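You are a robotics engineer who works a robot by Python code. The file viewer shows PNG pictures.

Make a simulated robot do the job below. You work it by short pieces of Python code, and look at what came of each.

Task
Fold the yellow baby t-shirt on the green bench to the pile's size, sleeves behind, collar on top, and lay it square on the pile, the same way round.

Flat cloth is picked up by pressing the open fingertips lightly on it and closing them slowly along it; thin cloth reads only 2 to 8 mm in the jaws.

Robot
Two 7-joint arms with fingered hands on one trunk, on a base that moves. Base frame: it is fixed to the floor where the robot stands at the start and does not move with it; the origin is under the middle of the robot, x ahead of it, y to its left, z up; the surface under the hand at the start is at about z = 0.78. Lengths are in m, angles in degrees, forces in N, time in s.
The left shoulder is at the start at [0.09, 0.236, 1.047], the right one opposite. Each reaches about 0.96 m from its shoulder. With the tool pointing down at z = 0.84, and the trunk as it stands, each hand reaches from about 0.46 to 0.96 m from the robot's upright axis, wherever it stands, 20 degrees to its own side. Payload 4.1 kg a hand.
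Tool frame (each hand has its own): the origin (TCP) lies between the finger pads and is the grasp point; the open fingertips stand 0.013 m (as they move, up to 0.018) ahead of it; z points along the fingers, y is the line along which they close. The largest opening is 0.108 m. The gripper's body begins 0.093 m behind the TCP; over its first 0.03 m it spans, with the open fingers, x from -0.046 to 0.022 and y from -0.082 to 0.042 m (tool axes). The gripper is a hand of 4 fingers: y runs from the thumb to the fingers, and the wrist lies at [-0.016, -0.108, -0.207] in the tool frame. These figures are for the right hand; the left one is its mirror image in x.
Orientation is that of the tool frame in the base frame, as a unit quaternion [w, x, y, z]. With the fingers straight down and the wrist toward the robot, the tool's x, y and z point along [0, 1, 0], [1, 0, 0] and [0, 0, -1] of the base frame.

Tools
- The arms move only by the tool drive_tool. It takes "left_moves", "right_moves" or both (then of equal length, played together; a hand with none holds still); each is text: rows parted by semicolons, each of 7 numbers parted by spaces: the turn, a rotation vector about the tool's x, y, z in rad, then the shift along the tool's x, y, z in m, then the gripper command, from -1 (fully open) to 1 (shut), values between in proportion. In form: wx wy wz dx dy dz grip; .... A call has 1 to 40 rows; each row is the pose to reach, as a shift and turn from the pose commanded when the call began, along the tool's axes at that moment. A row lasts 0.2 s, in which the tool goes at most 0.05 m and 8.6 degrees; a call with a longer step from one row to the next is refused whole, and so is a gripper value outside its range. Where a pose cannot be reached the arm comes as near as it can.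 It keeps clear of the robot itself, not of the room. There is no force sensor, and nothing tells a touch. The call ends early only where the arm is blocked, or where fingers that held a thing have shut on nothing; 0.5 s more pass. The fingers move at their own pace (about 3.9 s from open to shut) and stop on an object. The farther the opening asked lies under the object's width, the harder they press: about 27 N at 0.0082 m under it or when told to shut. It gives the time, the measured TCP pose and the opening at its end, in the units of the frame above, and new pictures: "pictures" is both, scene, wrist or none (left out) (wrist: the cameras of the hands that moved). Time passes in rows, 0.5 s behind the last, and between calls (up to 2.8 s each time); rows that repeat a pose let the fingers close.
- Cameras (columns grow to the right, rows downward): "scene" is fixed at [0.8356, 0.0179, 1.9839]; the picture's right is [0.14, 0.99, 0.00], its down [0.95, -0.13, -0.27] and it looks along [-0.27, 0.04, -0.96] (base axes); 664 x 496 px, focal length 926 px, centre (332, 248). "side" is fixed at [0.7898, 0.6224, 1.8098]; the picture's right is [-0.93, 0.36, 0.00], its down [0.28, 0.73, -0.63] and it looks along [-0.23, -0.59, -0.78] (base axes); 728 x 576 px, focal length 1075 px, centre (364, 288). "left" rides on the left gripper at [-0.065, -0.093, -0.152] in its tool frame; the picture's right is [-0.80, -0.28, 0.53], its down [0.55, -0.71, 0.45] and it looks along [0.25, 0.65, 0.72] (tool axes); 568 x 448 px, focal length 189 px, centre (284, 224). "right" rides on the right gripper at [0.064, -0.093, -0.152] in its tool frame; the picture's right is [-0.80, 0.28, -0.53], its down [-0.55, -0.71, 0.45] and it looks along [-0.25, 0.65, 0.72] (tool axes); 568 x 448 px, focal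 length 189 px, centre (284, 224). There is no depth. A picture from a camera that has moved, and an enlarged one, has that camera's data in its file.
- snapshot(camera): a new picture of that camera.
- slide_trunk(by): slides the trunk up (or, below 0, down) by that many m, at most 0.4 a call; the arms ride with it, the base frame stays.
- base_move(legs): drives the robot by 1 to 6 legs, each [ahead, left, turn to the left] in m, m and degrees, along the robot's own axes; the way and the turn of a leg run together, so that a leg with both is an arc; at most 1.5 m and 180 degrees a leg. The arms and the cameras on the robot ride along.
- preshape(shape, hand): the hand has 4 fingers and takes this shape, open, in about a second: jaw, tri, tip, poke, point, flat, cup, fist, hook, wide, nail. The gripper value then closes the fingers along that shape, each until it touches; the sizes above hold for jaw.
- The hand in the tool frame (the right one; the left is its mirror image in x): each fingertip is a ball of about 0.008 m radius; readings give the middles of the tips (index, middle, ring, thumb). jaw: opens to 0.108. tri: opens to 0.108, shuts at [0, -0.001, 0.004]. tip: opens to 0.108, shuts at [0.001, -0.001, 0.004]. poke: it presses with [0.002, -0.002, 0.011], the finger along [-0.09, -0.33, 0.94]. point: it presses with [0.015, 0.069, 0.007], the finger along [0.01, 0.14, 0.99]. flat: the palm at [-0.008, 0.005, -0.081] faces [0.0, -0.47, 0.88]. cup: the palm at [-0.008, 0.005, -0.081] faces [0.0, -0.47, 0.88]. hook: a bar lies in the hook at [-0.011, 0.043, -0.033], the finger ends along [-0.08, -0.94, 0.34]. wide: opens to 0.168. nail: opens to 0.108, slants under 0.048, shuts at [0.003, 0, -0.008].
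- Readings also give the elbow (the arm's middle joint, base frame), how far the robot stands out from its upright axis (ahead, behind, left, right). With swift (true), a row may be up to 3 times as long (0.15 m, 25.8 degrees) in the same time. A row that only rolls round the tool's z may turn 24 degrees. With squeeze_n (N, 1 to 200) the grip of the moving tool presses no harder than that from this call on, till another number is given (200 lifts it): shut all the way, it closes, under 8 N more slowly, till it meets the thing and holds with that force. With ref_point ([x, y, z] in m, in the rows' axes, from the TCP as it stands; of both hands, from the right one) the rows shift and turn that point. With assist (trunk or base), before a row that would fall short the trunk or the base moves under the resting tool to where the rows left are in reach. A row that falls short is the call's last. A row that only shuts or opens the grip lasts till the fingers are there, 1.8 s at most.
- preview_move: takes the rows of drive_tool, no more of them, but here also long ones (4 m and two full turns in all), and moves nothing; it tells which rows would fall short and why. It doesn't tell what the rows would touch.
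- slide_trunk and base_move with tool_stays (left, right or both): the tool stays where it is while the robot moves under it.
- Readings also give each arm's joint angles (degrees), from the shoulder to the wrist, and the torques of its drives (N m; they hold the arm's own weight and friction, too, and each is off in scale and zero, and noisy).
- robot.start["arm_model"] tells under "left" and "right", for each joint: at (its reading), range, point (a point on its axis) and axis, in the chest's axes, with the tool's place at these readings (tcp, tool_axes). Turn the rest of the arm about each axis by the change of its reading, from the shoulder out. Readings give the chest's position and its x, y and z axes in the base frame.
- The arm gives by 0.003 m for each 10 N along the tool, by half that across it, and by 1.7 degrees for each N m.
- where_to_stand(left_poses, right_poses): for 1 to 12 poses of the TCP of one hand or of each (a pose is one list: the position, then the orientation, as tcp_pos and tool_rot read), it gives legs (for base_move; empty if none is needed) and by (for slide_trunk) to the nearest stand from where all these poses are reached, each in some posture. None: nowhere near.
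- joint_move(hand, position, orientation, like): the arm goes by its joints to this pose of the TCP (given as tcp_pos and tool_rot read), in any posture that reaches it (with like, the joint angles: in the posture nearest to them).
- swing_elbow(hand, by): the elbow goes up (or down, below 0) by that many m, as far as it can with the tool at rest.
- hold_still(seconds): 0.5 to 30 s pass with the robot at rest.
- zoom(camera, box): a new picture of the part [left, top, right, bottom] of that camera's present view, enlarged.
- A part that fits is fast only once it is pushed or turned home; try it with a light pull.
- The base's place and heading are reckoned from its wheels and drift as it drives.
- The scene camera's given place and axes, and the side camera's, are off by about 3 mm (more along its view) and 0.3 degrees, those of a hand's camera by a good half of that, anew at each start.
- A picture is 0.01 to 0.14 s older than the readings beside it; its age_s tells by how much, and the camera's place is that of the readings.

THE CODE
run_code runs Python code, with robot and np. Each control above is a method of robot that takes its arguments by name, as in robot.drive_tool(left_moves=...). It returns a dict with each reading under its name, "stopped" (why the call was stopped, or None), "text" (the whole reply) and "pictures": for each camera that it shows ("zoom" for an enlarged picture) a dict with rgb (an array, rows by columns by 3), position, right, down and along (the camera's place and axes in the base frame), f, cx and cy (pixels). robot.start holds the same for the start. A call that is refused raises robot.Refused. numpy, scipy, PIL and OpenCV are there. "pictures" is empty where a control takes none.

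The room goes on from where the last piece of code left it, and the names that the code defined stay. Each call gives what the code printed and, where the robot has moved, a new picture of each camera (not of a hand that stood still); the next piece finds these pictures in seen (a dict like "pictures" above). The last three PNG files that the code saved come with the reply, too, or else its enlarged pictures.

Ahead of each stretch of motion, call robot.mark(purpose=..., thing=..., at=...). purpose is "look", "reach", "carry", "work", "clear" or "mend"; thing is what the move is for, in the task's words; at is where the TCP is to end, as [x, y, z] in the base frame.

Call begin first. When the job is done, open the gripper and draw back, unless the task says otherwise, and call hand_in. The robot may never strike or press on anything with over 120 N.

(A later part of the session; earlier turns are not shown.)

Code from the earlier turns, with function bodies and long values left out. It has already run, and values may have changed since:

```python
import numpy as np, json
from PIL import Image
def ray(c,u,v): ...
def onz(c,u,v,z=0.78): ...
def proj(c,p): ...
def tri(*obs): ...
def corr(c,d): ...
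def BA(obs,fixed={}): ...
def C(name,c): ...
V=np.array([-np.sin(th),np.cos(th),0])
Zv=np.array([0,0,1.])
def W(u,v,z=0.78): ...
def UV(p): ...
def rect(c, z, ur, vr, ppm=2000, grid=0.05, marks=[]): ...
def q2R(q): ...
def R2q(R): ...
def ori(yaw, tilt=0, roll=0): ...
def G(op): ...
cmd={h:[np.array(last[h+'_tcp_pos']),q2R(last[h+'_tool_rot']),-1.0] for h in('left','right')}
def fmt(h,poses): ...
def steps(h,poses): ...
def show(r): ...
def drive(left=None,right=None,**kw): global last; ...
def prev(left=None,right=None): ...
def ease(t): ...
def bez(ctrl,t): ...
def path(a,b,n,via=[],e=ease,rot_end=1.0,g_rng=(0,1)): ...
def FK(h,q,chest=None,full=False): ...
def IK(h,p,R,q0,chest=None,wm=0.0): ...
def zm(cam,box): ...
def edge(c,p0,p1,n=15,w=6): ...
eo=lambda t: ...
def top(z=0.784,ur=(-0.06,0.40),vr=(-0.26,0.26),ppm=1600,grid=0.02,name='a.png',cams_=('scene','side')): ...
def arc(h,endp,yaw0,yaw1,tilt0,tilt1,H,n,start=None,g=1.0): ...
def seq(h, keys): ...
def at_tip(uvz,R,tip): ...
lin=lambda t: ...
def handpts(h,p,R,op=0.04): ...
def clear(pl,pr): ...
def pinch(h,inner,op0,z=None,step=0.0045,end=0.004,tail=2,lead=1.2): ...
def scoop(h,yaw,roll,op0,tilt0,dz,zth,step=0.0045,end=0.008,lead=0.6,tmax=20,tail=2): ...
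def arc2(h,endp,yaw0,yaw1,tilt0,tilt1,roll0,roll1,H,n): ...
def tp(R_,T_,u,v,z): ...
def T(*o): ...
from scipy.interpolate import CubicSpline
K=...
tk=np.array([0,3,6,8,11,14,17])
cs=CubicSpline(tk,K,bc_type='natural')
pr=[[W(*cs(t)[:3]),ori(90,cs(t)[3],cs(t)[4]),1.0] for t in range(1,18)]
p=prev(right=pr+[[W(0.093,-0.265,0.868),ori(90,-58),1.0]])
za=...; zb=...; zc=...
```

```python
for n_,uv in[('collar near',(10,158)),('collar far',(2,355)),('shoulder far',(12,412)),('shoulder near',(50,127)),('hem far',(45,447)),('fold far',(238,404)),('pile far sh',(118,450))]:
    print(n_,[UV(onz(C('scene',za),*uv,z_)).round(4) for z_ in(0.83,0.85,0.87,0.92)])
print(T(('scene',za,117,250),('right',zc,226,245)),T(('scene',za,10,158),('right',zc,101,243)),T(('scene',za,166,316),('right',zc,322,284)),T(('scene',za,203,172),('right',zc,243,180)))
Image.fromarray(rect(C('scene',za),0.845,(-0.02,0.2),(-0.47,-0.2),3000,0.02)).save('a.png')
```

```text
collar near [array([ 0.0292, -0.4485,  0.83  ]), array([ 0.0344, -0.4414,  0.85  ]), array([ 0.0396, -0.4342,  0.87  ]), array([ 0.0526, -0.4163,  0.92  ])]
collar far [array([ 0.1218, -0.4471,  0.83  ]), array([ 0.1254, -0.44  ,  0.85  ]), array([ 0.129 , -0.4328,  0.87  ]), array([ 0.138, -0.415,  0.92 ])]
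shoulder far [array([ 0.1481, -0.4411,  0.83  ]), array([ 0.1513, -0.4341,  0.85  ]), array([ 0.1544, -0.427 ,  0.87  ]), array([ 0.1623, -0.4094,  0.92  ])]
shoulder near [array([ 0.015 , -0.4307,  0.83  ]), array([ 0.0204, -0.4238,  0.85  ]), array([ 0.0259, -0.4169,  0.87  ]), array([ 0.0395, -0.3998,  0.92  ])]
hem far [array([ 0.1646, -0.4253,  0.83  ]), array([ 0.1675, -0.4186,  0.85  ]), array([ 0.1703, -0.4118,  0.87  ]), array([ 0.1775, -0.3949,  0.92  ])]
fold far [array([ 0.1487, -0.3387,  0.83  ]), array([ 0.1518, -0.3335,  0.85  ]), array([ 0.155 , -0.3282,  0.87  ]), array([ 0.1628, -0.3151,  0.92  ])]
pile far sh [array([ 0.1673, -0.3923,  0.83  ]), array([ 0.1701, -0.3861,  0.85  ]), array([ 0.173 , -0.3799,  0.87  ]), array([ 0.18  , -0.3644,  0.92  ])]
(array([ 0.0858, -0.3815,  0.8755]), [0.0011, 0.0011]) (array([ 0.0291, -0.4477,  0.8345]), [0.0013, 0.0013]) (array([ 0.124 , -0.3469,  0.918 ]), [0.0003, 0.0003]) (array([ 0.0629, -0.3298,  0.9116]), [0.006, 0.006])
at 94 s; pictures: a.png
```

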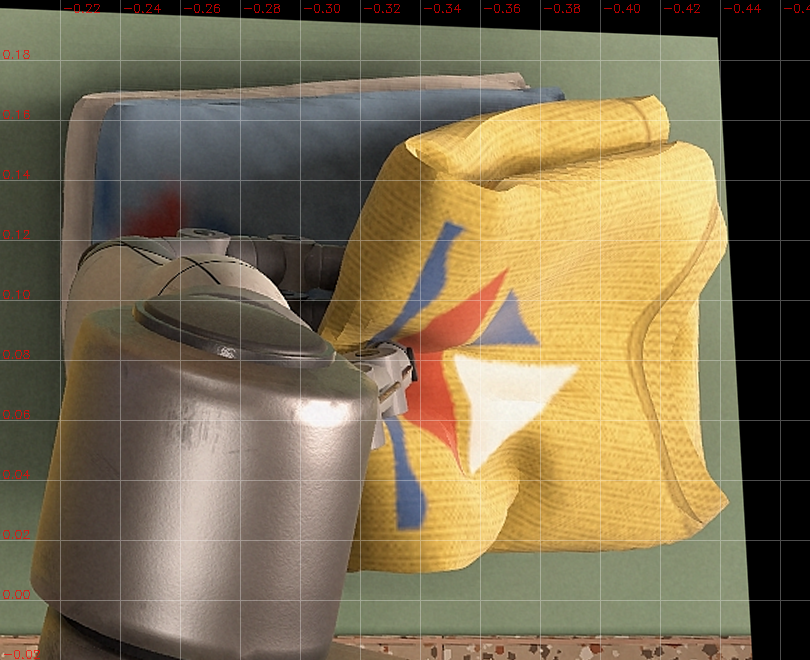

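```python
K=np.array([[0.092,-0.305,0.908,-51,1,90],[0.101,-0.281,0.890,-55,0,94],[0.100,-0.263,0.876,-58,0,96],[0.097,-0.256,0.870,-58,0,95]])
cs=CubicSpline([0,3,6,8],K,bc_type='natural')
pr=[[W(*cs(t)[:3]),ori(cs(t)[5],cs(t)[3],cs(t)[4]),1.0] for t in range(1,9)]
p=prev(right=pr)
if not any('short' in k for k in p):
    r=drive(right=pr)
    za=zm('scene',[0,220,220,400]);zb=zm('left',[320,20,470,138]);zc=zm('right',[130,180,400,393])
    Image.fromarray(zb['rgb']).save('b.png');Image.fromarray(zc['rgb']).save('c.png')
    Image.fromarray(rect(C('scene',za),0.845,(-0.02,0.2),(-0.47,-0.2),3000,0.02)).save('a.png')
```

```text
every row is in reach
right fingertips at the last pose, as now bent (base frame): [[0.575, -0.179, 0.86], [0.593, -0.179, 0.86], [0.61, -0.179, 0.863], [0.582, -0.187, 0.875]]
left uvz [0.0992 0.1699 0.9312] err mm [-0.8 -0.   1.2] rot err 0.16 open 0.0388
   q [56.8, 68.0, -34.3, 117.2, 86.0, -73.3, 11.3] tau [18.58, 10.74, 8.71, 0.67, -1.22, 0.72, 0.14] elbow [0.316, 0.544, 1.02]
   tips uvz [[0.1142, 0.1451, 0.9276], [0.1256, 0.1583, 0.9273], [0.1383, 0.172, 0.9313], [0.0795, 0.1896, 0.928]]
right uvz [ 0.097  -0.2558  0.87  ] err mm [0.1 0.2 0. ] rot err 0.29 open 0.0059
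   q [93.7, 44.8, -84.8, 107.4, 94.7, -99.5, -9.7] tau [23.55, 7.03, 10.67, -1.86, -0.85, -0.18, 0.05] elbow [0.445, -0.368, 1.13]
   tips uvz [[0.0894, -0.2547, 0.8607], [0.1063, -0.2523, 0.8582], [0.124, -0.2515, 0.8635], [0.0967, -0.2609, 0.8744]]
stopped None clock 96.4 chest [0.0048, 0.0011, 1.0389]
at 96 s; pictures: scene, right, side, b.png, c.png, a.png
```

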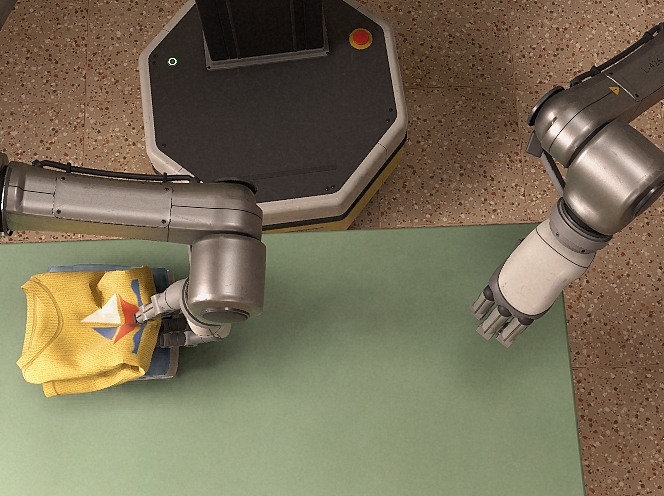

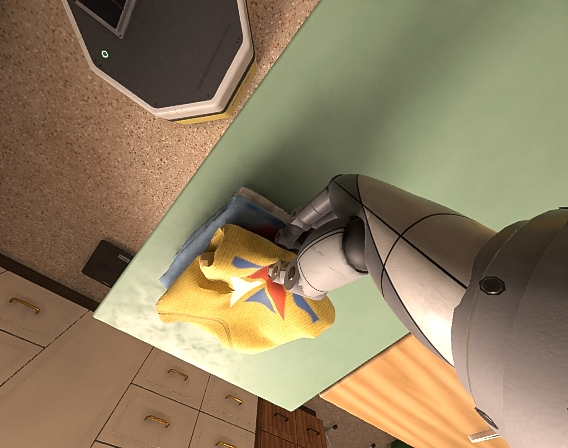

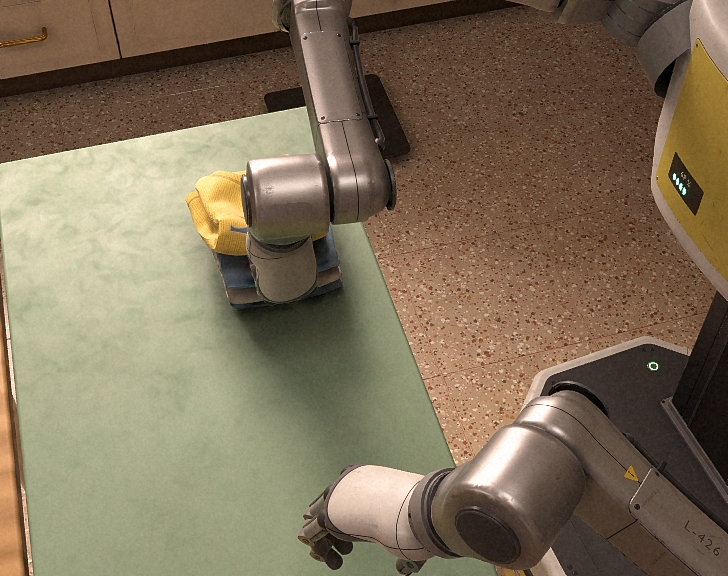

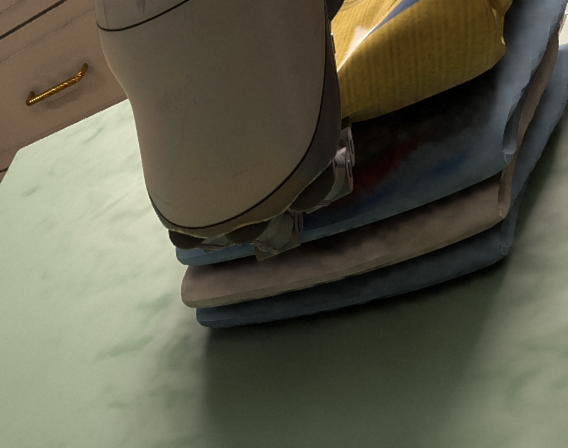

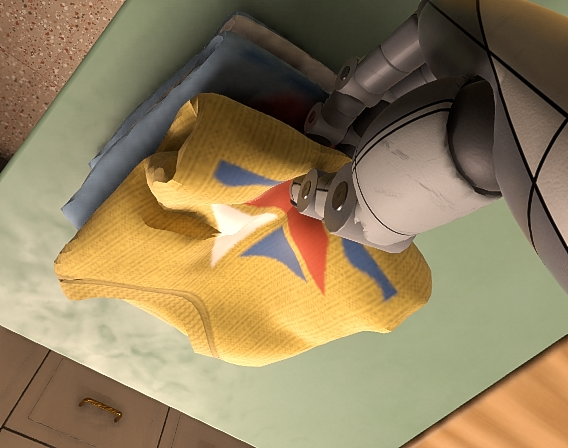

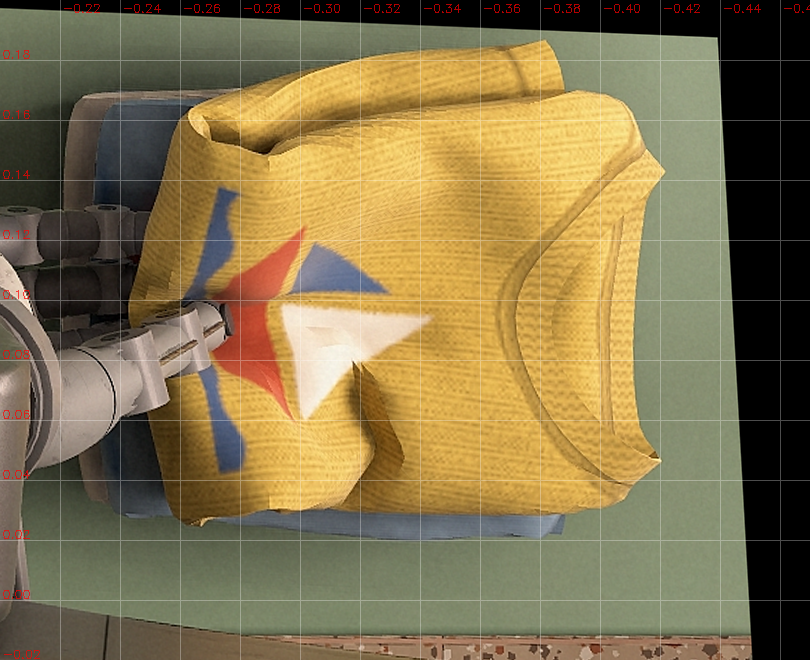

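```python
b_=[W(0.090,-0.2425,0.864),ori(88,-62,0),1.0]
pr=path(cmd['right'],b_,5)
p=prev(right=pr)
if not any('short' in k for k in p):
    r=drive(right=pr)
    za=zm('scene',[0,220,220,400]);zc=zm('right',[130,180,400,393])
    Image.fromarray(zc['rgb']).save('c.png')
    Image.fromarray(rect(C('scene',za),0.85,(-0.02,0.2),(-0.47,-0.2),3000,0.02)).save('a.png')
```

```text
every row is in reach
right fingertips at the last pose, as now bent (base frame): [[0.57, -0.166, 0.853], [0.587, -0.167, 0.852], [0.605, -0.169, 0.858], [0.576, -0.173, 0.869]]
left uvz [0.0992 0.1696 0.9312] err mm [-0.9 -0.3  1.2] rot err 0.16 open 0.0388
   q [56.7, 68.0, -34.3, 117.2, 85.9, -73.2, 11.4] tau [19.05, 10.96, 8.95, 0.5, -1.24, 0.68, 0.16] elbow [0.316, 0.544, 1.021]
   tips uvz [[0.1141, 0.1448, 0.9276], [0.1256, 0.158, 0.9273], [0.1383, 0.1717, 0.9313], [0.0794, 0.1893, 0.928]]
right uvz [ 0.0899 -0.2425  0.8643] err mm [-0.1 -0.   0.3] rot err 0.14 open 0.0059
   q [96.6, 40.7, -89.4, 103.3, 98.2, -99.6, -2.9] tau [23.42, 7.02, 9.61, -2.24, -0.83, -0.26, 0.05] elbow [0.453, -0.338, 1.14]
   tips uvz [[0.0824, -0.2411, 0.8548], [0.0986, -0.2411, 0.854], [0.1172, -0.242, 0.8579], [0.0889, -0.2472, 0.869]]
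stopped None clock 97.9 chest [0.0048, 0.001, 1.0398]
at 98 s; pictures: scene, right, side, c.png, a.png
```

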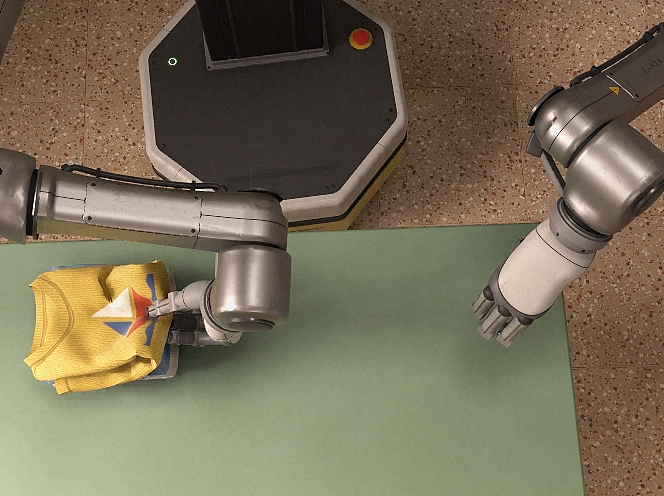

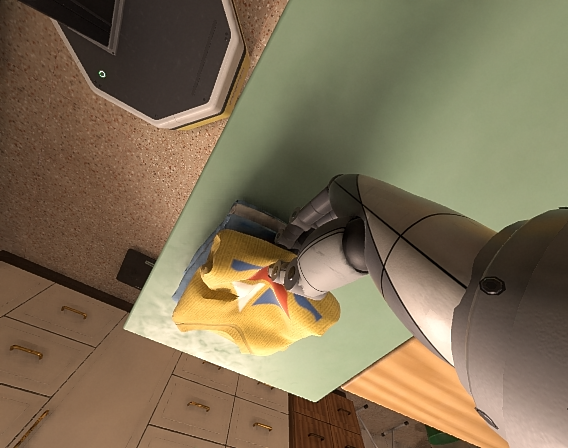

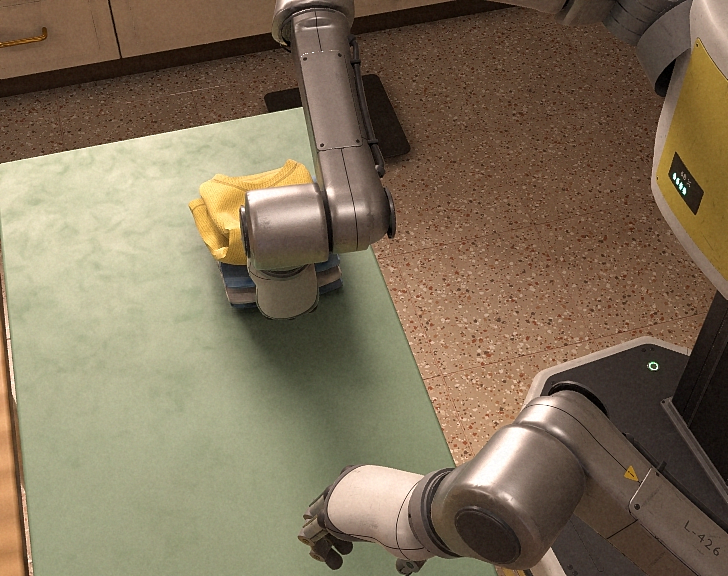

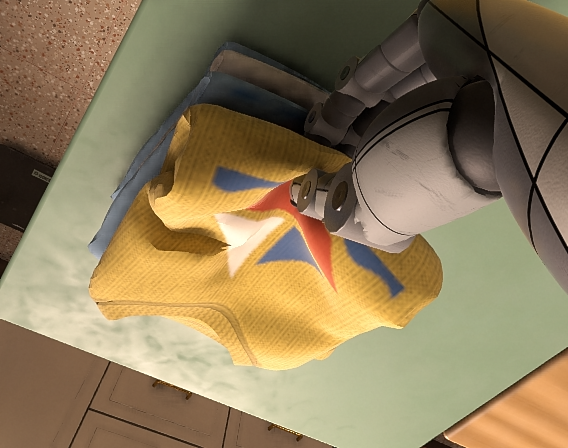

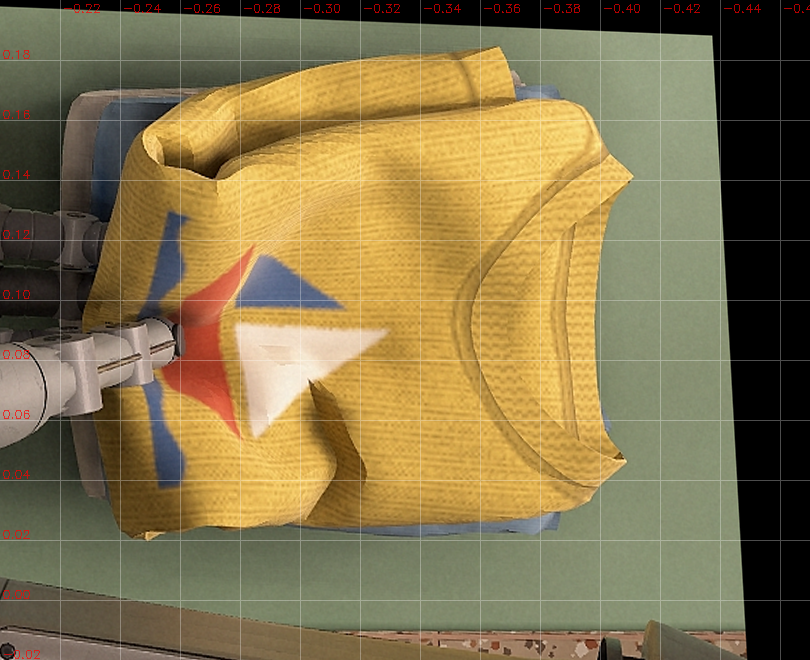

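```python
p0,R_,_=cmd['right'];yv=R_.apply([0,1,0]);pr=[]
for o in(0.014,0.0195,0.025,0.0305,0.036):
    pr.append([p0-yv*(o-0.006)/2,R_,G(o)])
p1=pr[-1][0]
b_=[p1+V*0.05+Zv*(-0.001),R_,G(0.04)]
pr+=path(pr[-1],b_,6,e=lambda t:t**1.3)
c_=[b_[0]+V*0.03+Zv*0.04,ori(88,-45),G(0.04)]
pr+=path(b_,c_,4,via=[b_[0]+V*0.025],e=lin)
print(steps('right',pr))
p=prev(right=pr)
if not any('short' in k for k in p):
    robot.mark(purpose='clear',thing='folded yellow t-shirt on the pile',at=[float(x) for x in c_[0]])
    r=drive(right=pr)
    za=zm('scene',[0,220,220,400]);zb=zm('side',[160,130,380,330]);zc=zm('right',[100,220,340,410])
    Image.fromarray(zc['rgb']).save('c.png');Image.fromarray(zb['rgb']).save('b.png')
    Image.fromarray(rect(C('scene',za),0.85,(-0.02,0.2),(-0.47,-0.2),3000,0.02)).save('a.png')
```

```text
(np.float64(0.01789727632909551), np.float64(4.249999999999999))
every row is in reach
right fingertips at the last pose, as now bent (base frame): [[0.577, -0.09, 0.906], [0.593, -0.092, 0.906], [0.611, -0.095, 0.911], [0.582, -0.101, 0.92]]
left uvz [0.0993 0.1702 0.9309] err mm [-0.7  0.3  0.9] rot err 0.16 open 0.0388
   q [56.7, 68.0, -34.3, 117.2, 85.9, -73.2, 11.3] tau [18.74, 10.73, 9.14, 0.94, -1.25, 0.6, 0.23] elbow [0.316, 0.544, 1.021]
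   tips uvz [[0.1143, 0.1454, 0.9273], [0.1257, 0.1586, 0.927], [0.1384, 0.1723, 0.931], [0.0795, 0.1899, 0.9277]]
right uvz [ 0.0899 -0.169   0.9164] err mm [0.2 0.5 0.2] rot err 0.14 open 0.0381
   q [98.9, 41.2, -79.4, 101.3, 103.4, -93.2, -3.4] tau [23.8, 6.67, 10.2, -3.06, -0.75, -0.05, 0.16] elbow [0.449, -0.336, 1.161]
   tips uvz [[0.0818, -0.1514, 0.8939], [0.1005, -0.153, 0.8949], [0.1188, -0.1503, 0.8961], [0.0908, -0.1906, 0.9336]]
stopped None clock 101.6 chest [0.0049, 0.0014, 1.0398]
at 102 s; pictures: scene, right, side, c.png, b.png, a.png
```

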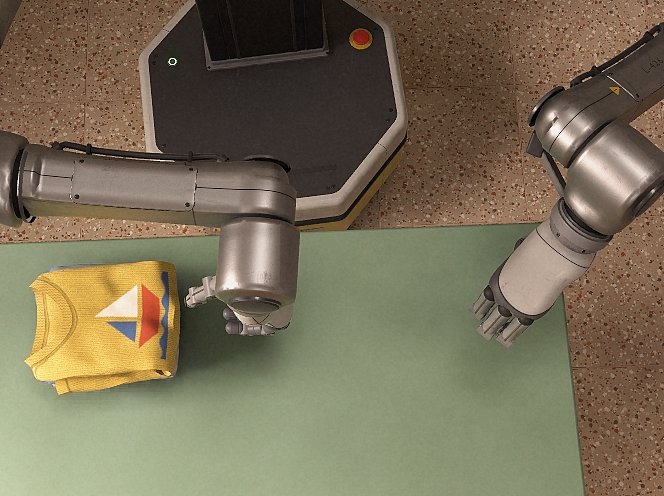

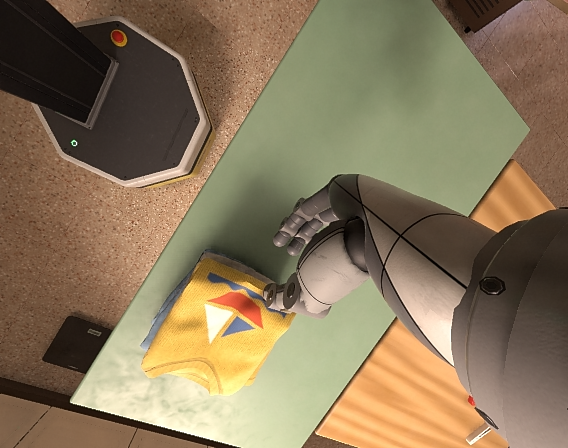

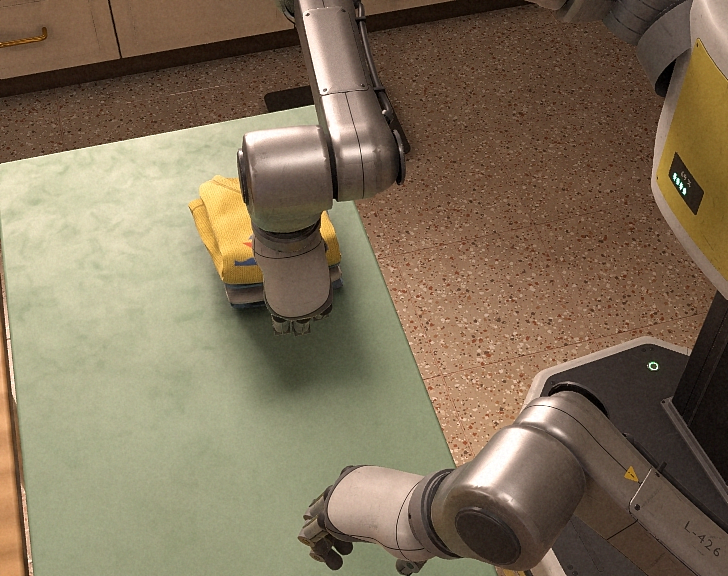

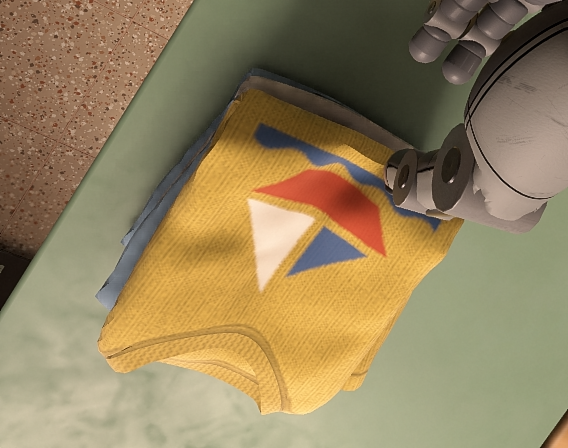

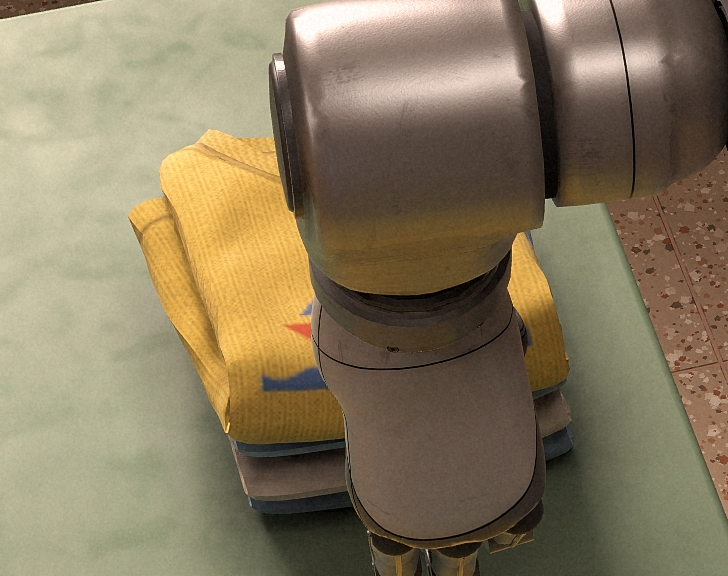

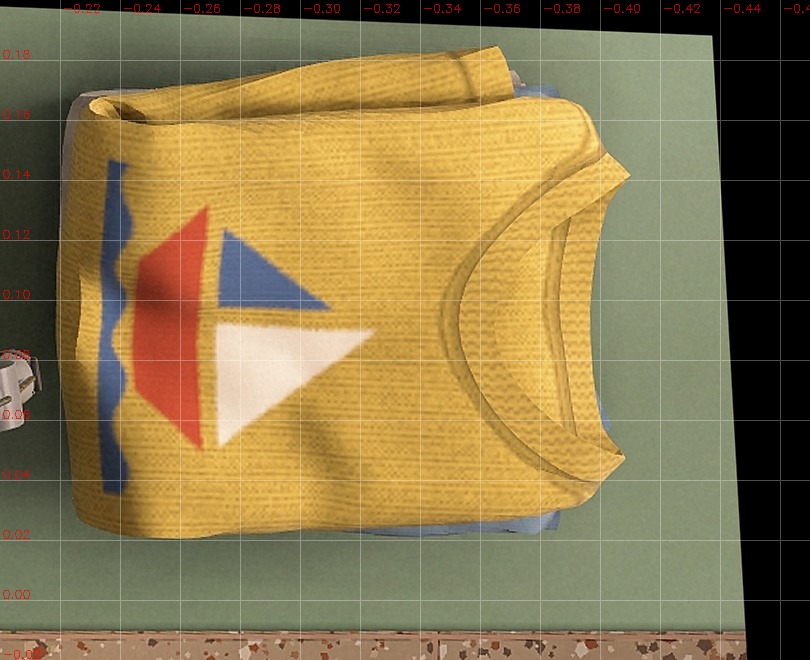

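```python
Image.fromarray(za['rgb']).save('a.png')
zd=zm('left',[340,20,470,122]);Image.fromarray(zd['rgb']).save('b.png')
def rp(x,y,z=0.85): return tuple(proj(C('scene',za),W(0.2-y/3000,-0.2-x/3000,z)))
for n_,s_,r_ in[('white tip',(376,331),(261,292)),('white near',(218,447),(247,198)),('blue tip',(332,310),(286,276)),('blue far',(225,229),(367,255)),('red far',(208,205),(386,256)),('red near',(203,452),(253,190)),('wave near',(102,492),(259,123)),('collar far',(630,175),(262,414)),('collar near',(625,458),(120,373)),('hem far',(498,46),(357,390))]:
    print(n_,T(('scene',za,*rp(*s_)),('right',zc,*r_)))
print('hem far side',T(('scene',za,*rp(498,46)),('side',zb,128,214)),'collar far',T(('scene',za,*rp(630,175)),('side',zb,210,129)),'fold far',T(('scene',za,*rp(90,105)),('side',zb,227,432)))
```

```text
white tip (array([ 0.0922, -0.3225,  0.8607]), [0.0002, 0.0002])
white near (array([ 0.0561, -0.2684,  0.8716]), [0.0003, 0.0003])
blue tip (array([ 0.0991, -0.308 ,  0.8609]), [0.0002, 0.0002])
blue far (array([ 0.1277, -0.2704,  0.8714]), [0.0002, 0.0002])
red far (array([ 0.136 , -0.2643,  0.8744]), [0.0001, 0.0001])
red near (array([ 0.0556, -0.2625,  0.8737]), [0.0005, 0.0005])
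wave near (array([ 0.0411, -0.2307,  0.8711]), [0.0005, 0.0005])
collar far (array([ 0.141 , -0.4115,  0.8452]), [0.0002, 0.0002])
collar near (array([ 0.0502, -0.4063,  0.8535]), [0.0021, 0.0021])
hem far (array([ 0.1839, -0.3668,  0.851 ]), [0.0013, 0.0013])
hem far side (array([ 0.1841, -0.367 ,  0.8469]), [0.0001, 0.0001]) collar far (array([ 0.1403, -0.4127,  0.8419]), [0.0, 0.0]) fold far (array([ 0.1667, -0.2287,  0.8577]), [0.0006, 0.0006])
at 102 s; pictures: a.png, b.png
```

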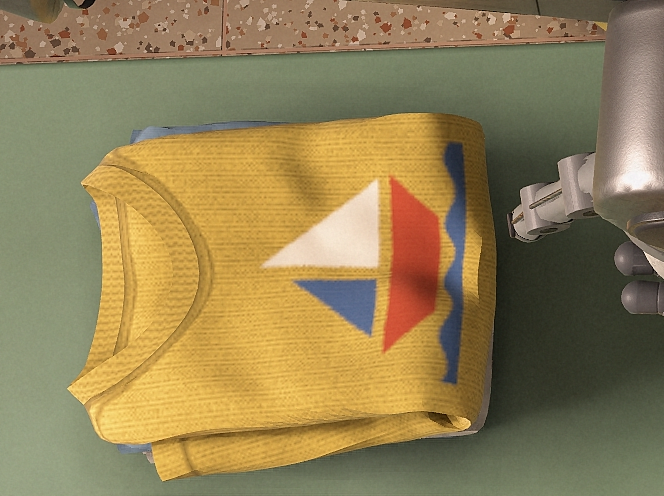

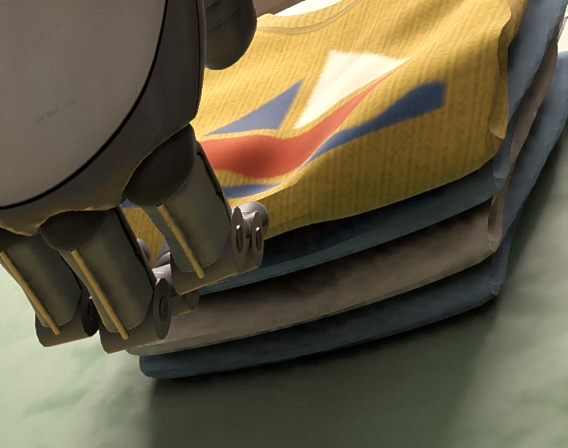

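```python
robot.mark(purpose='reach',thing='side edges of the folded yellow t-shirt on the pile',at=[float(x) for x in W(0.105,-0.338,0.86)])
r=robot.preshape(shape='wide',hand='right');last=r;cmd['right'][2]=-1.0
print(r['right_fingertips'],r['right_opening'])
b_=[W(0.105,-0.338,0.872),ori(2,0),-1.0]
pr=path(cmd['right'],b_,17,via=[W(0.10,-0.25,0.97),W(0.105,-0.338,0.95)],rot_end=.9)
print(steps('right',pr))
tips=np.array(r['right_fingertips'])
print([round(min((x[0]+x[1].apply(t))[2] for t in tips),3) for x in pr])
p=prev(right=pr)
```

```text
[[0.0098, 0.0913, -0.0187], [-0.0099, 0.0881, -0.0155], [-0.0278, 0.0873, -0.0184], [-0.0103, -0.0883, -0.015]] 0.162
(np.float64(0.01598300494902422), np.float64(7.751842861627973))
[np.float64(0.872), np.float64(0.88), np.float64(0.89), np.float64(0.899), np.float64(0.908), np.float64(0.916), np.float64(0.923), np.float64(0.928), np.float64(0.931), np.float64(0.932), np.float64(0.93), np.float64(0.926), np.float64(0.919), np.float64(0.912), np.float64(0.904), np.float64(0.895), np.float64(0.887)]
every row is in reach
right fingertips at the last pose, as now bent (base frame): [[0.675, -0.261, 0.891], [0.67, -0.279, 0.887], [0.67, -0.297, 0.891], [0.495, -0.269, 0.887]]
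at 103 s; pictures: scene, right, side
```

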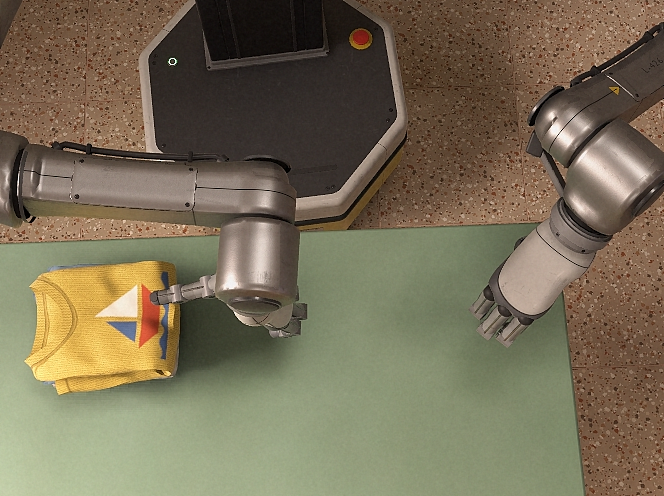

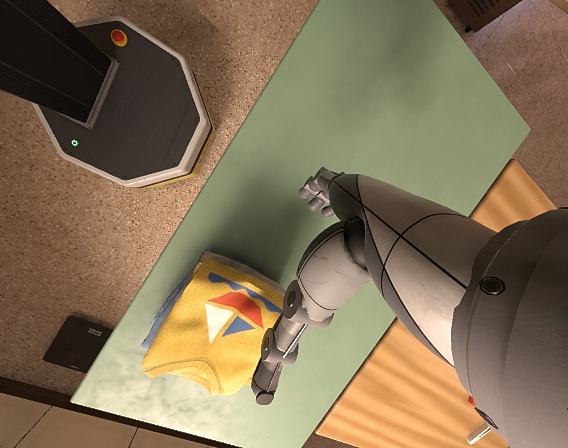

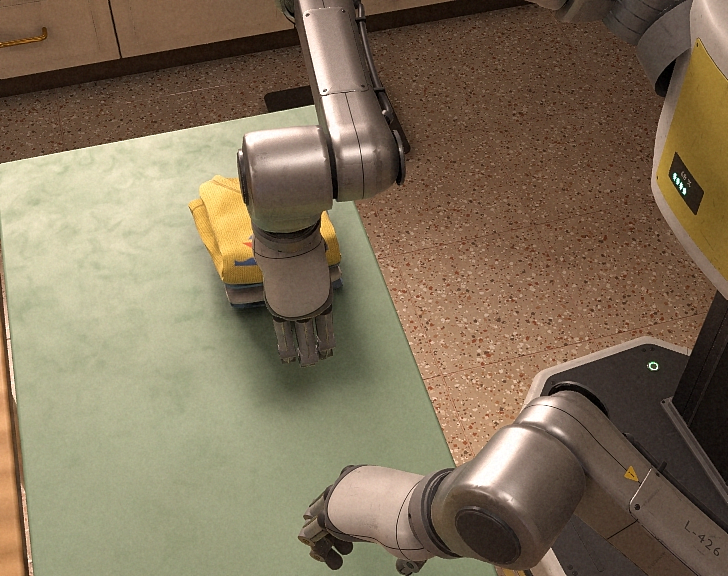

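```python
r=drive(right=pr)
print(r['right_fingertips'])
za=zm('scene',[0,220,220,420]);zb=zm('side',[160,110,380,310]);zc=zm('right',[180,130,420,420])
```

```text
left uvz [0.0992 0.1689 0.9314] err mm [-0.9 -1.   1.4] rot err 0.28 open 0.0388
   q [56.8, 68.0, -34.3, 117.0, 86.0, -73.3, 11.3] tau [18.95, 10.18, 8.77, 0.65, -1.3, 0.66, 0.17] elbow [0.317, 0.544, 1.02]
   tips uvz [[0.1142, 0.1441, 0.9278], [0.1256, 0.1573, 0.9275], [0.1383, 0.171, 0.9315], [0.0795, 0.1886, 0.9282]]
right uvz [ 0.1053 -0.3382  0.8722] err mm [ 0.3 -0.2  0.2] rot err 0.36 open 0.1648
   q [78.6, 80.9, -81.2, 135.8, 52.9, -69.8, 85.7] tau [17.29, 6.29, 10.33, -1.75, -1.39, 0.23, 0.12] elbow [0.286, -0.559, 1.121]
   tips uvz [[0.1971, -0.326, 0.8907], [0.1974, -0.3451, 0.8907], [0.1982, -0.3626, 0.8941], [0.0151, -0.3514, 0.8888]]
stopped None clock 106.9 chest [0.0041, 0.0, 1.0389]
[[0.009, 0.0921, -0.019], [-0.0101, 0.0917, -0.019], [-0.0276, 0.0919, -0.0223], [-0.0101, -0.0907, -0.0161]]
at 107 s; pictures: scene, right, side, 209_zoom.png, 210_zoom.png, 211_zoom.png
```

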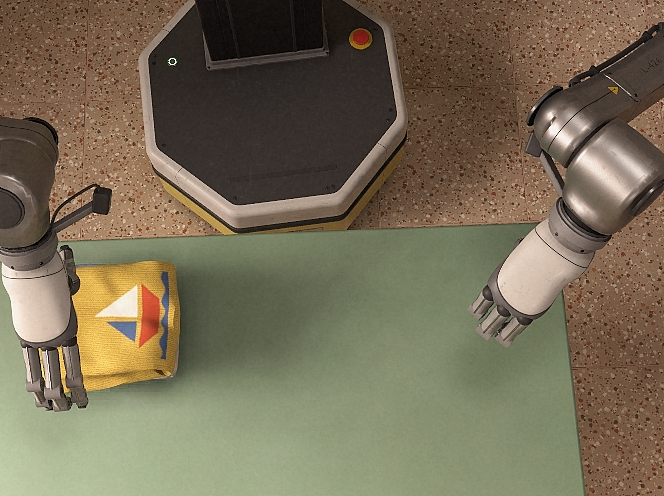

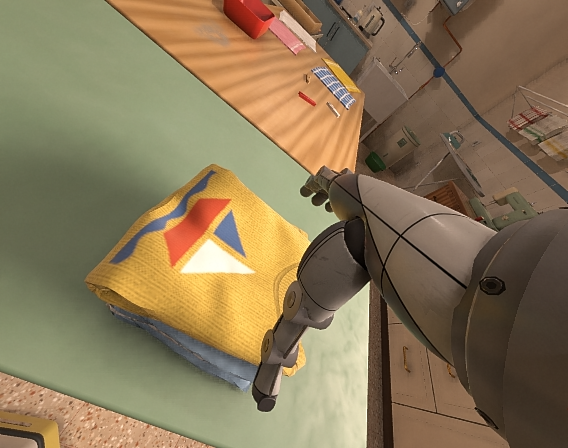

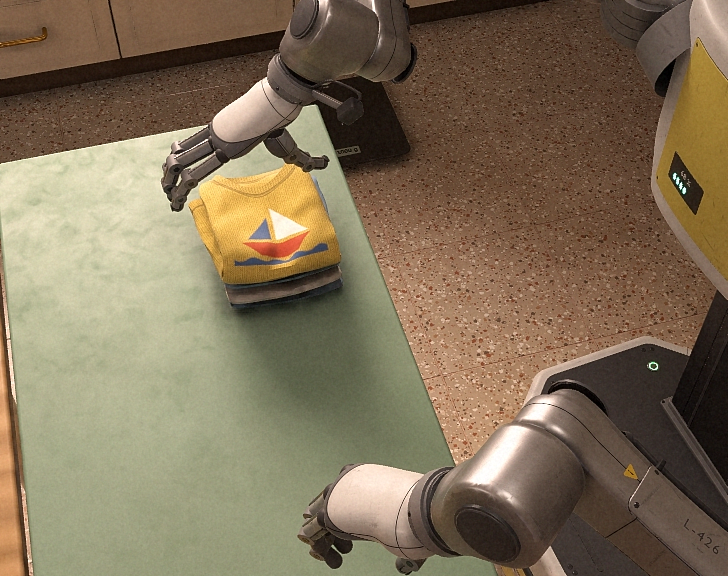

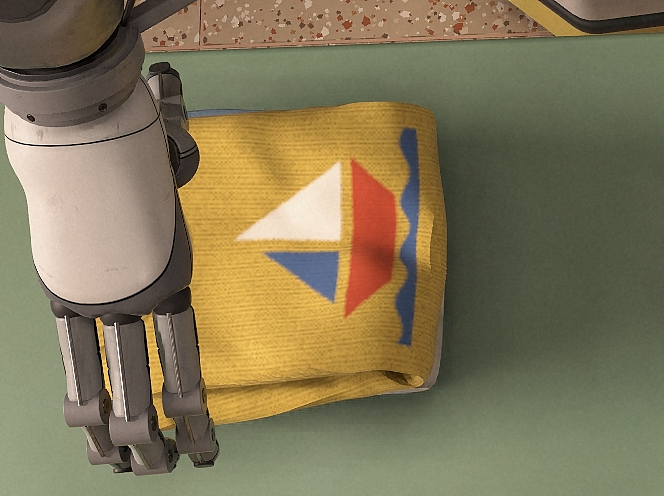

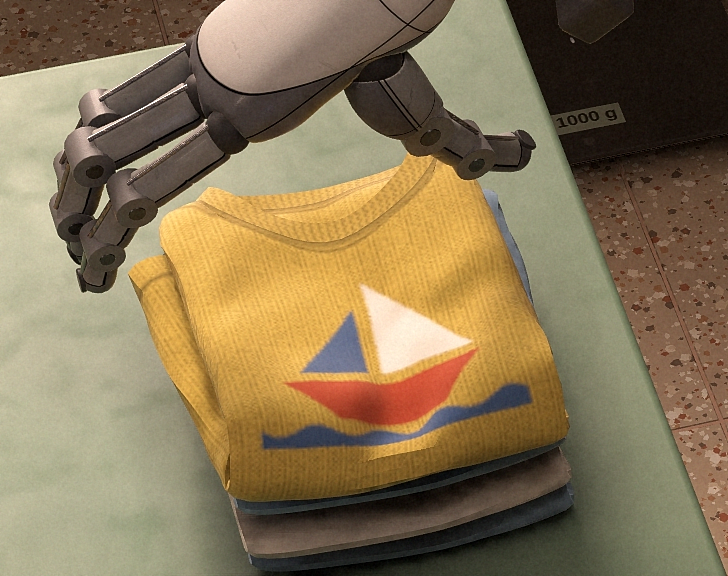

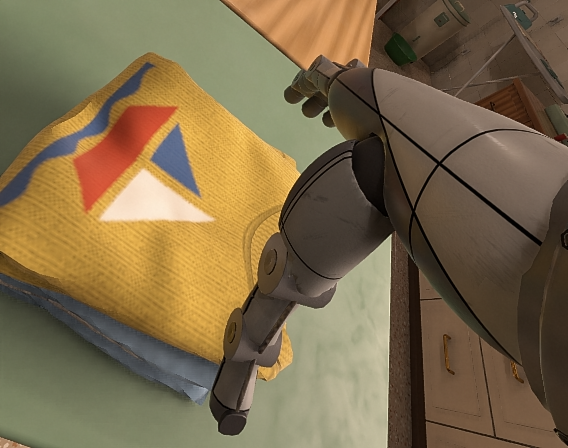

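```python
GW=lambda o:1-2*o/0.168
R_=ori(2,-1)
pr=path(cmd['right'],[W(0.105,-0.338,0.8290),R_,-1.0],6)
for o in(0.1615,0.157,0.1525):
    d=0.166-o;pr.append([W(0.105-d/2,-0.338,0.8290+0.38*d),R_,GW(o)])
robot.mark(purpose='work',thing='square the edges of the folded yellow t-shirt on the pile',at=[float(x) for x in W(0.093,-0.338,0.838)])
r=drive(right=pr,squeeze_n=8)
print(r['right_fingertips'])
za=zm('scene',[0,220,220,420]);zb=zm('side',[160,110,380,310])
```

```text
left uvz [0.0989 0.1689 0.9316] err mm [-1.2 -1.   1.6] rot err 0.28 open 0.0388
   q [56.8, 68.0, -34.4, 117.0, 86.0, -73.3, 11.3] tau [19.25, 10.22, 8.86, 0.16, -1.28, 0.64, 0.13] elbow [0.317, 0.544, 1.02]
   tips uvz [[0.1139, 0.1441, 0.928], [0.1253, 0.1573, 0.9277], [0.138, 0.171, 0.9317], [0.0792, 0.1886, 0.9284]]
right uvz [ 0.0978 -0.3379  0.8345] err mm [-0.4  0.1  0.4] rot err 0.32 open 0.1561
   q [73.9, 79.5, -82.5, 135.9, 47.5, -69.0, 87.7] tau [16.55, 6.93, 9.62, -1.19, -1.33, 0.31, 0.16] elbow [0.29, -0.56, 1.1]
   tips uvz [[0.1817, -0.326, 0.847], [0.1848, -0.3443, 0.8473], [0.1829, -0.3627, 0.8481], [0.0161, -0.3507, 0.8479]]
stopped None clock 109.2 chest [0.0036, 0.0, 1.039]
[[0.0086, 0.084, -0.0142], [-0.0098, 0.0864, -0.0145], [-0.0281, 0.0838, -0.0152], [-0.0097, -0.0824, -0.0117]]
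at 109 s; pictures: scene, right, side, 214_zoom.png, 215_zoom.png
```

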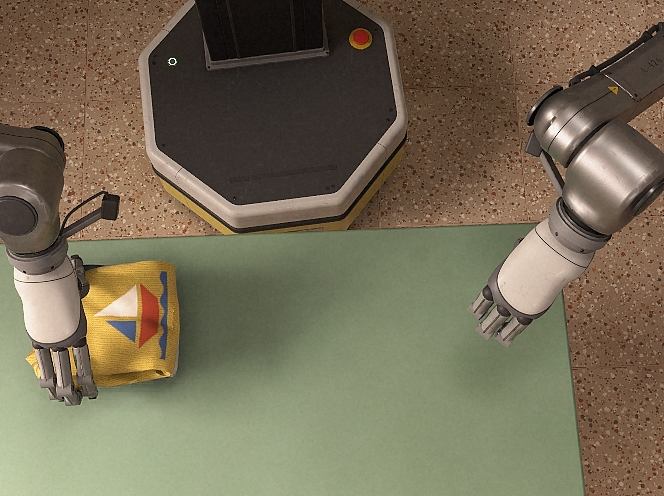

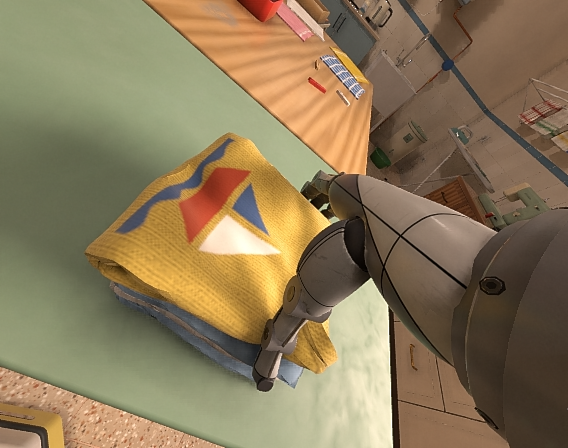

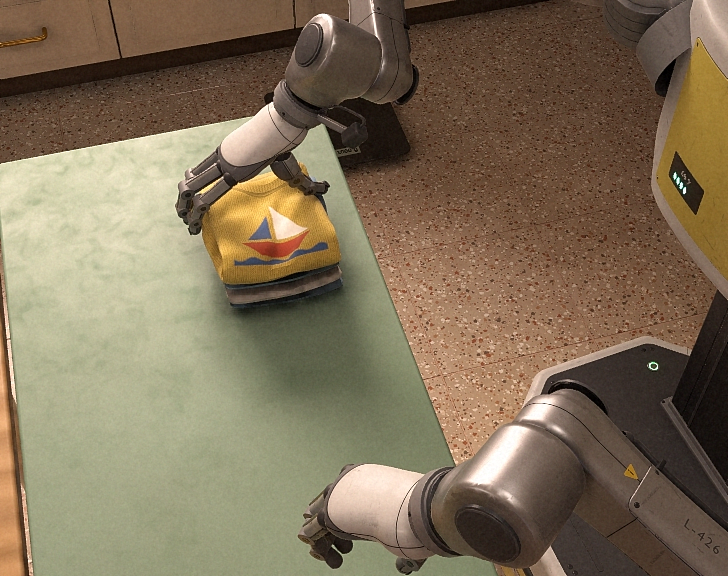

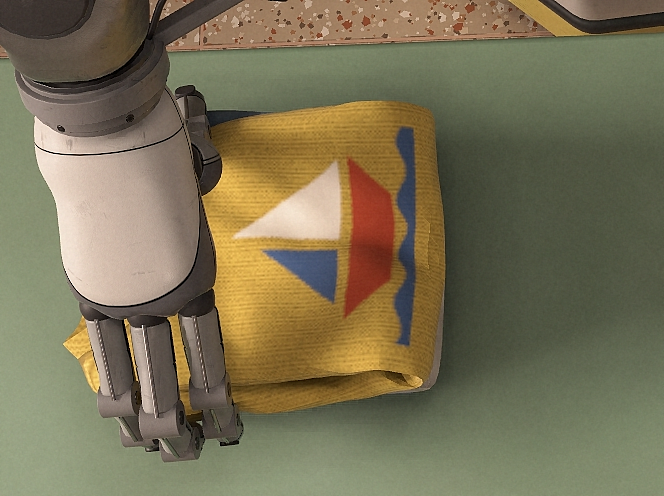

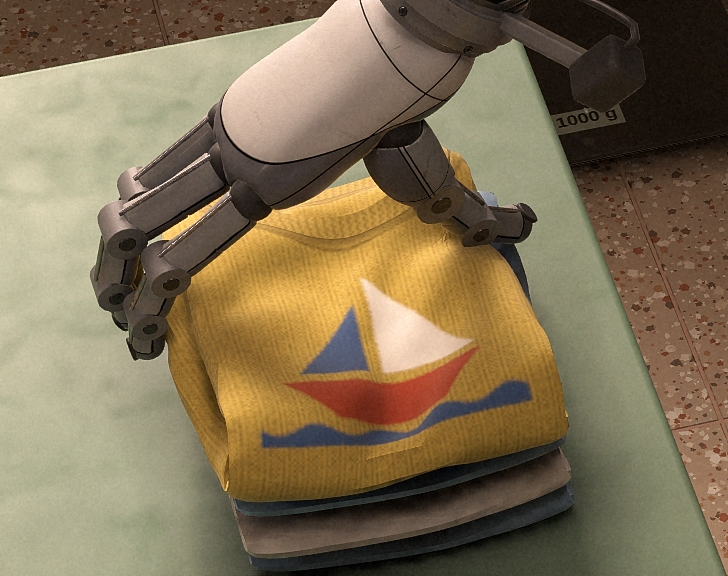

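```python
pr=[]
for o in(0.148,0.1435,0.1435):
    d=0.166-o;pr.append([W(0.105-d/2,-0.338,0.8290+0.38*d),R_,GW(o)])
r=drive(right=pr)
print(r['right_fingertips'])
zb=zm('side',[160,110,380,310])
pr=[]
for o,dz in((0.149,0.0),(0.1545,0.002),(0.160,0.008),(0.160,0.025),(0.160,0.05)):
    d=0.166-o;pr.append([W(0.105-d/2-0.001,-0.338,0.8290+0.38*d+dz),R_,GW(o)])
end=[W(0.085,-0.46,0.99),ori(8,0),GW(0.160)]
pr+=path(pr[-1],end,7,via=[W(0.10,-0.345,0.96)],e=lambda t:1-(1-t)**1.4)
print(steps('right',pr))
p=prev(right=pr)
if not any('short' in k for k in p):
    robot.mark(purpose='clear',thing='folded yellow t-shirt on the pile',at=[float(x) for x in end[0]])
    r=drive(right=pr)
    za=zm('scene',[0,220,220,400]);zb=zm('side',[160,130,380,330]);zc=zm('right',[60,130,300,330])
    Image.fromarray(zc['rgb']).save('c.png');Image.fromarray(zb['rgb']).save('b.png')
    Image.fromarray(np.hstack([rect(C('scene',za),0.85,(-0.02,0.2),(-0.47,-0.2),3000,0.02),rect(C('side',zb),0.85,(-0.02,0.2),(-0.47,-0.2),3000,0.02)])).save('a.png')
```

```text
left uvz [0.099  0.1689 0.9316] err mm [-1.1 -1.   1.6] rot err 0.28 open 0.0388
   q [56.8, 68.0, -34.4, 117.0, 86.0, -73.3, 11.3] tau [19.0, 10.42, 8.76, 0.5, -1.25, 0.63, 0.12] elbow [0.317, 0.544, 1.02]
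   tips uvz [[0.114, 0.1441, 0.928], [0.1254, 0.1573, 0.9277], [0.1381, 0.171, 0.9317], [0.0793, 0.1886, 0.9284]]
right uvz [ 0.0941 -0.3379  0.8384] err mm [0.4 0.1 0.9] rot err 0.24 open 0.1505
   q [74.2, 80.0, -82.2, 136.7, 47.8, -69.4, 88.0] tau [16.08, 6.79, 9.49, -1.31, -1.27, 0.22, 0.09] elbow [0.287, -0.561, 1.102]
   tips uvz [[0.1734, -0.3259, 0.8467], [0.1763, -0.3449, 0.848], [0.1753, -0.3621, 0.8471], [0.0193, -0.3494, 0.845]]
stopped None clock 111.2 chest [0.0037, 0.0, 1.039]
[[0.0091, 0.0795, -0.0099], [-0.01, 0.0817, -0.0112], [-0.0272, 0.0801, -0.0102], [-0.0089, -0.0753, -0.0051]]
(np.float64(0.029530397658721376), np.float64(1.1807248112607913))
every row is in reach
right fingertips at the last pose, as now bent (base frame): [[0.631, -0.371, 1.0], [0.635, -0.39, 1.001], [0.633, -0.407, 1.001], [0.478, -0.397, 0.995]]
left uvz [0.0994 0.1686 0.9313] err mm [-0.8 -1.3  1.3] rot err 0.2 open 0.0388
   q [56.8, 67.9, -34.4, 116.9, 85.9, -73.3, 11.2] tau [19.34, 9.89, 9.08, 0.39, -1.21, 0.57, 0.23] elbow [0.317, 0.544, 1.02]
   tips uvz [[0.1143, 0.1438, 0.9276], [0.1258, 0.157, 0.9274], [0.1385, 0.1707, 0.9313], [0.0796, 0.1884, 0.9281]]
right uvz [ 0.0859 -0.4607  0.9901] err mm [ 0.9 -0.8  0.1] rot err 0.26 open 0.1599
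   q [85.3, 102.2, -72.6, 131.6, 81.1, -62.2, 53.1] tau [12.46, 4.52, 10.29, -3.66, -1.35, 0.62, 0.1] elbow [0.155, -0.594, 1.175]
   tips uvz [[0.1712, -0.4397, 1.0062], [0.1736, -0.4588, 1.0037], [0.1772, -0.4761, 1.0086], [-0.0002, -0.484, 1.0063]]
stopped None clock 114.2 chest [0.0037, -0.0003, 1.0392]
at 114 s; pictures: scene, right, side, c.png, b.png, a.png
```

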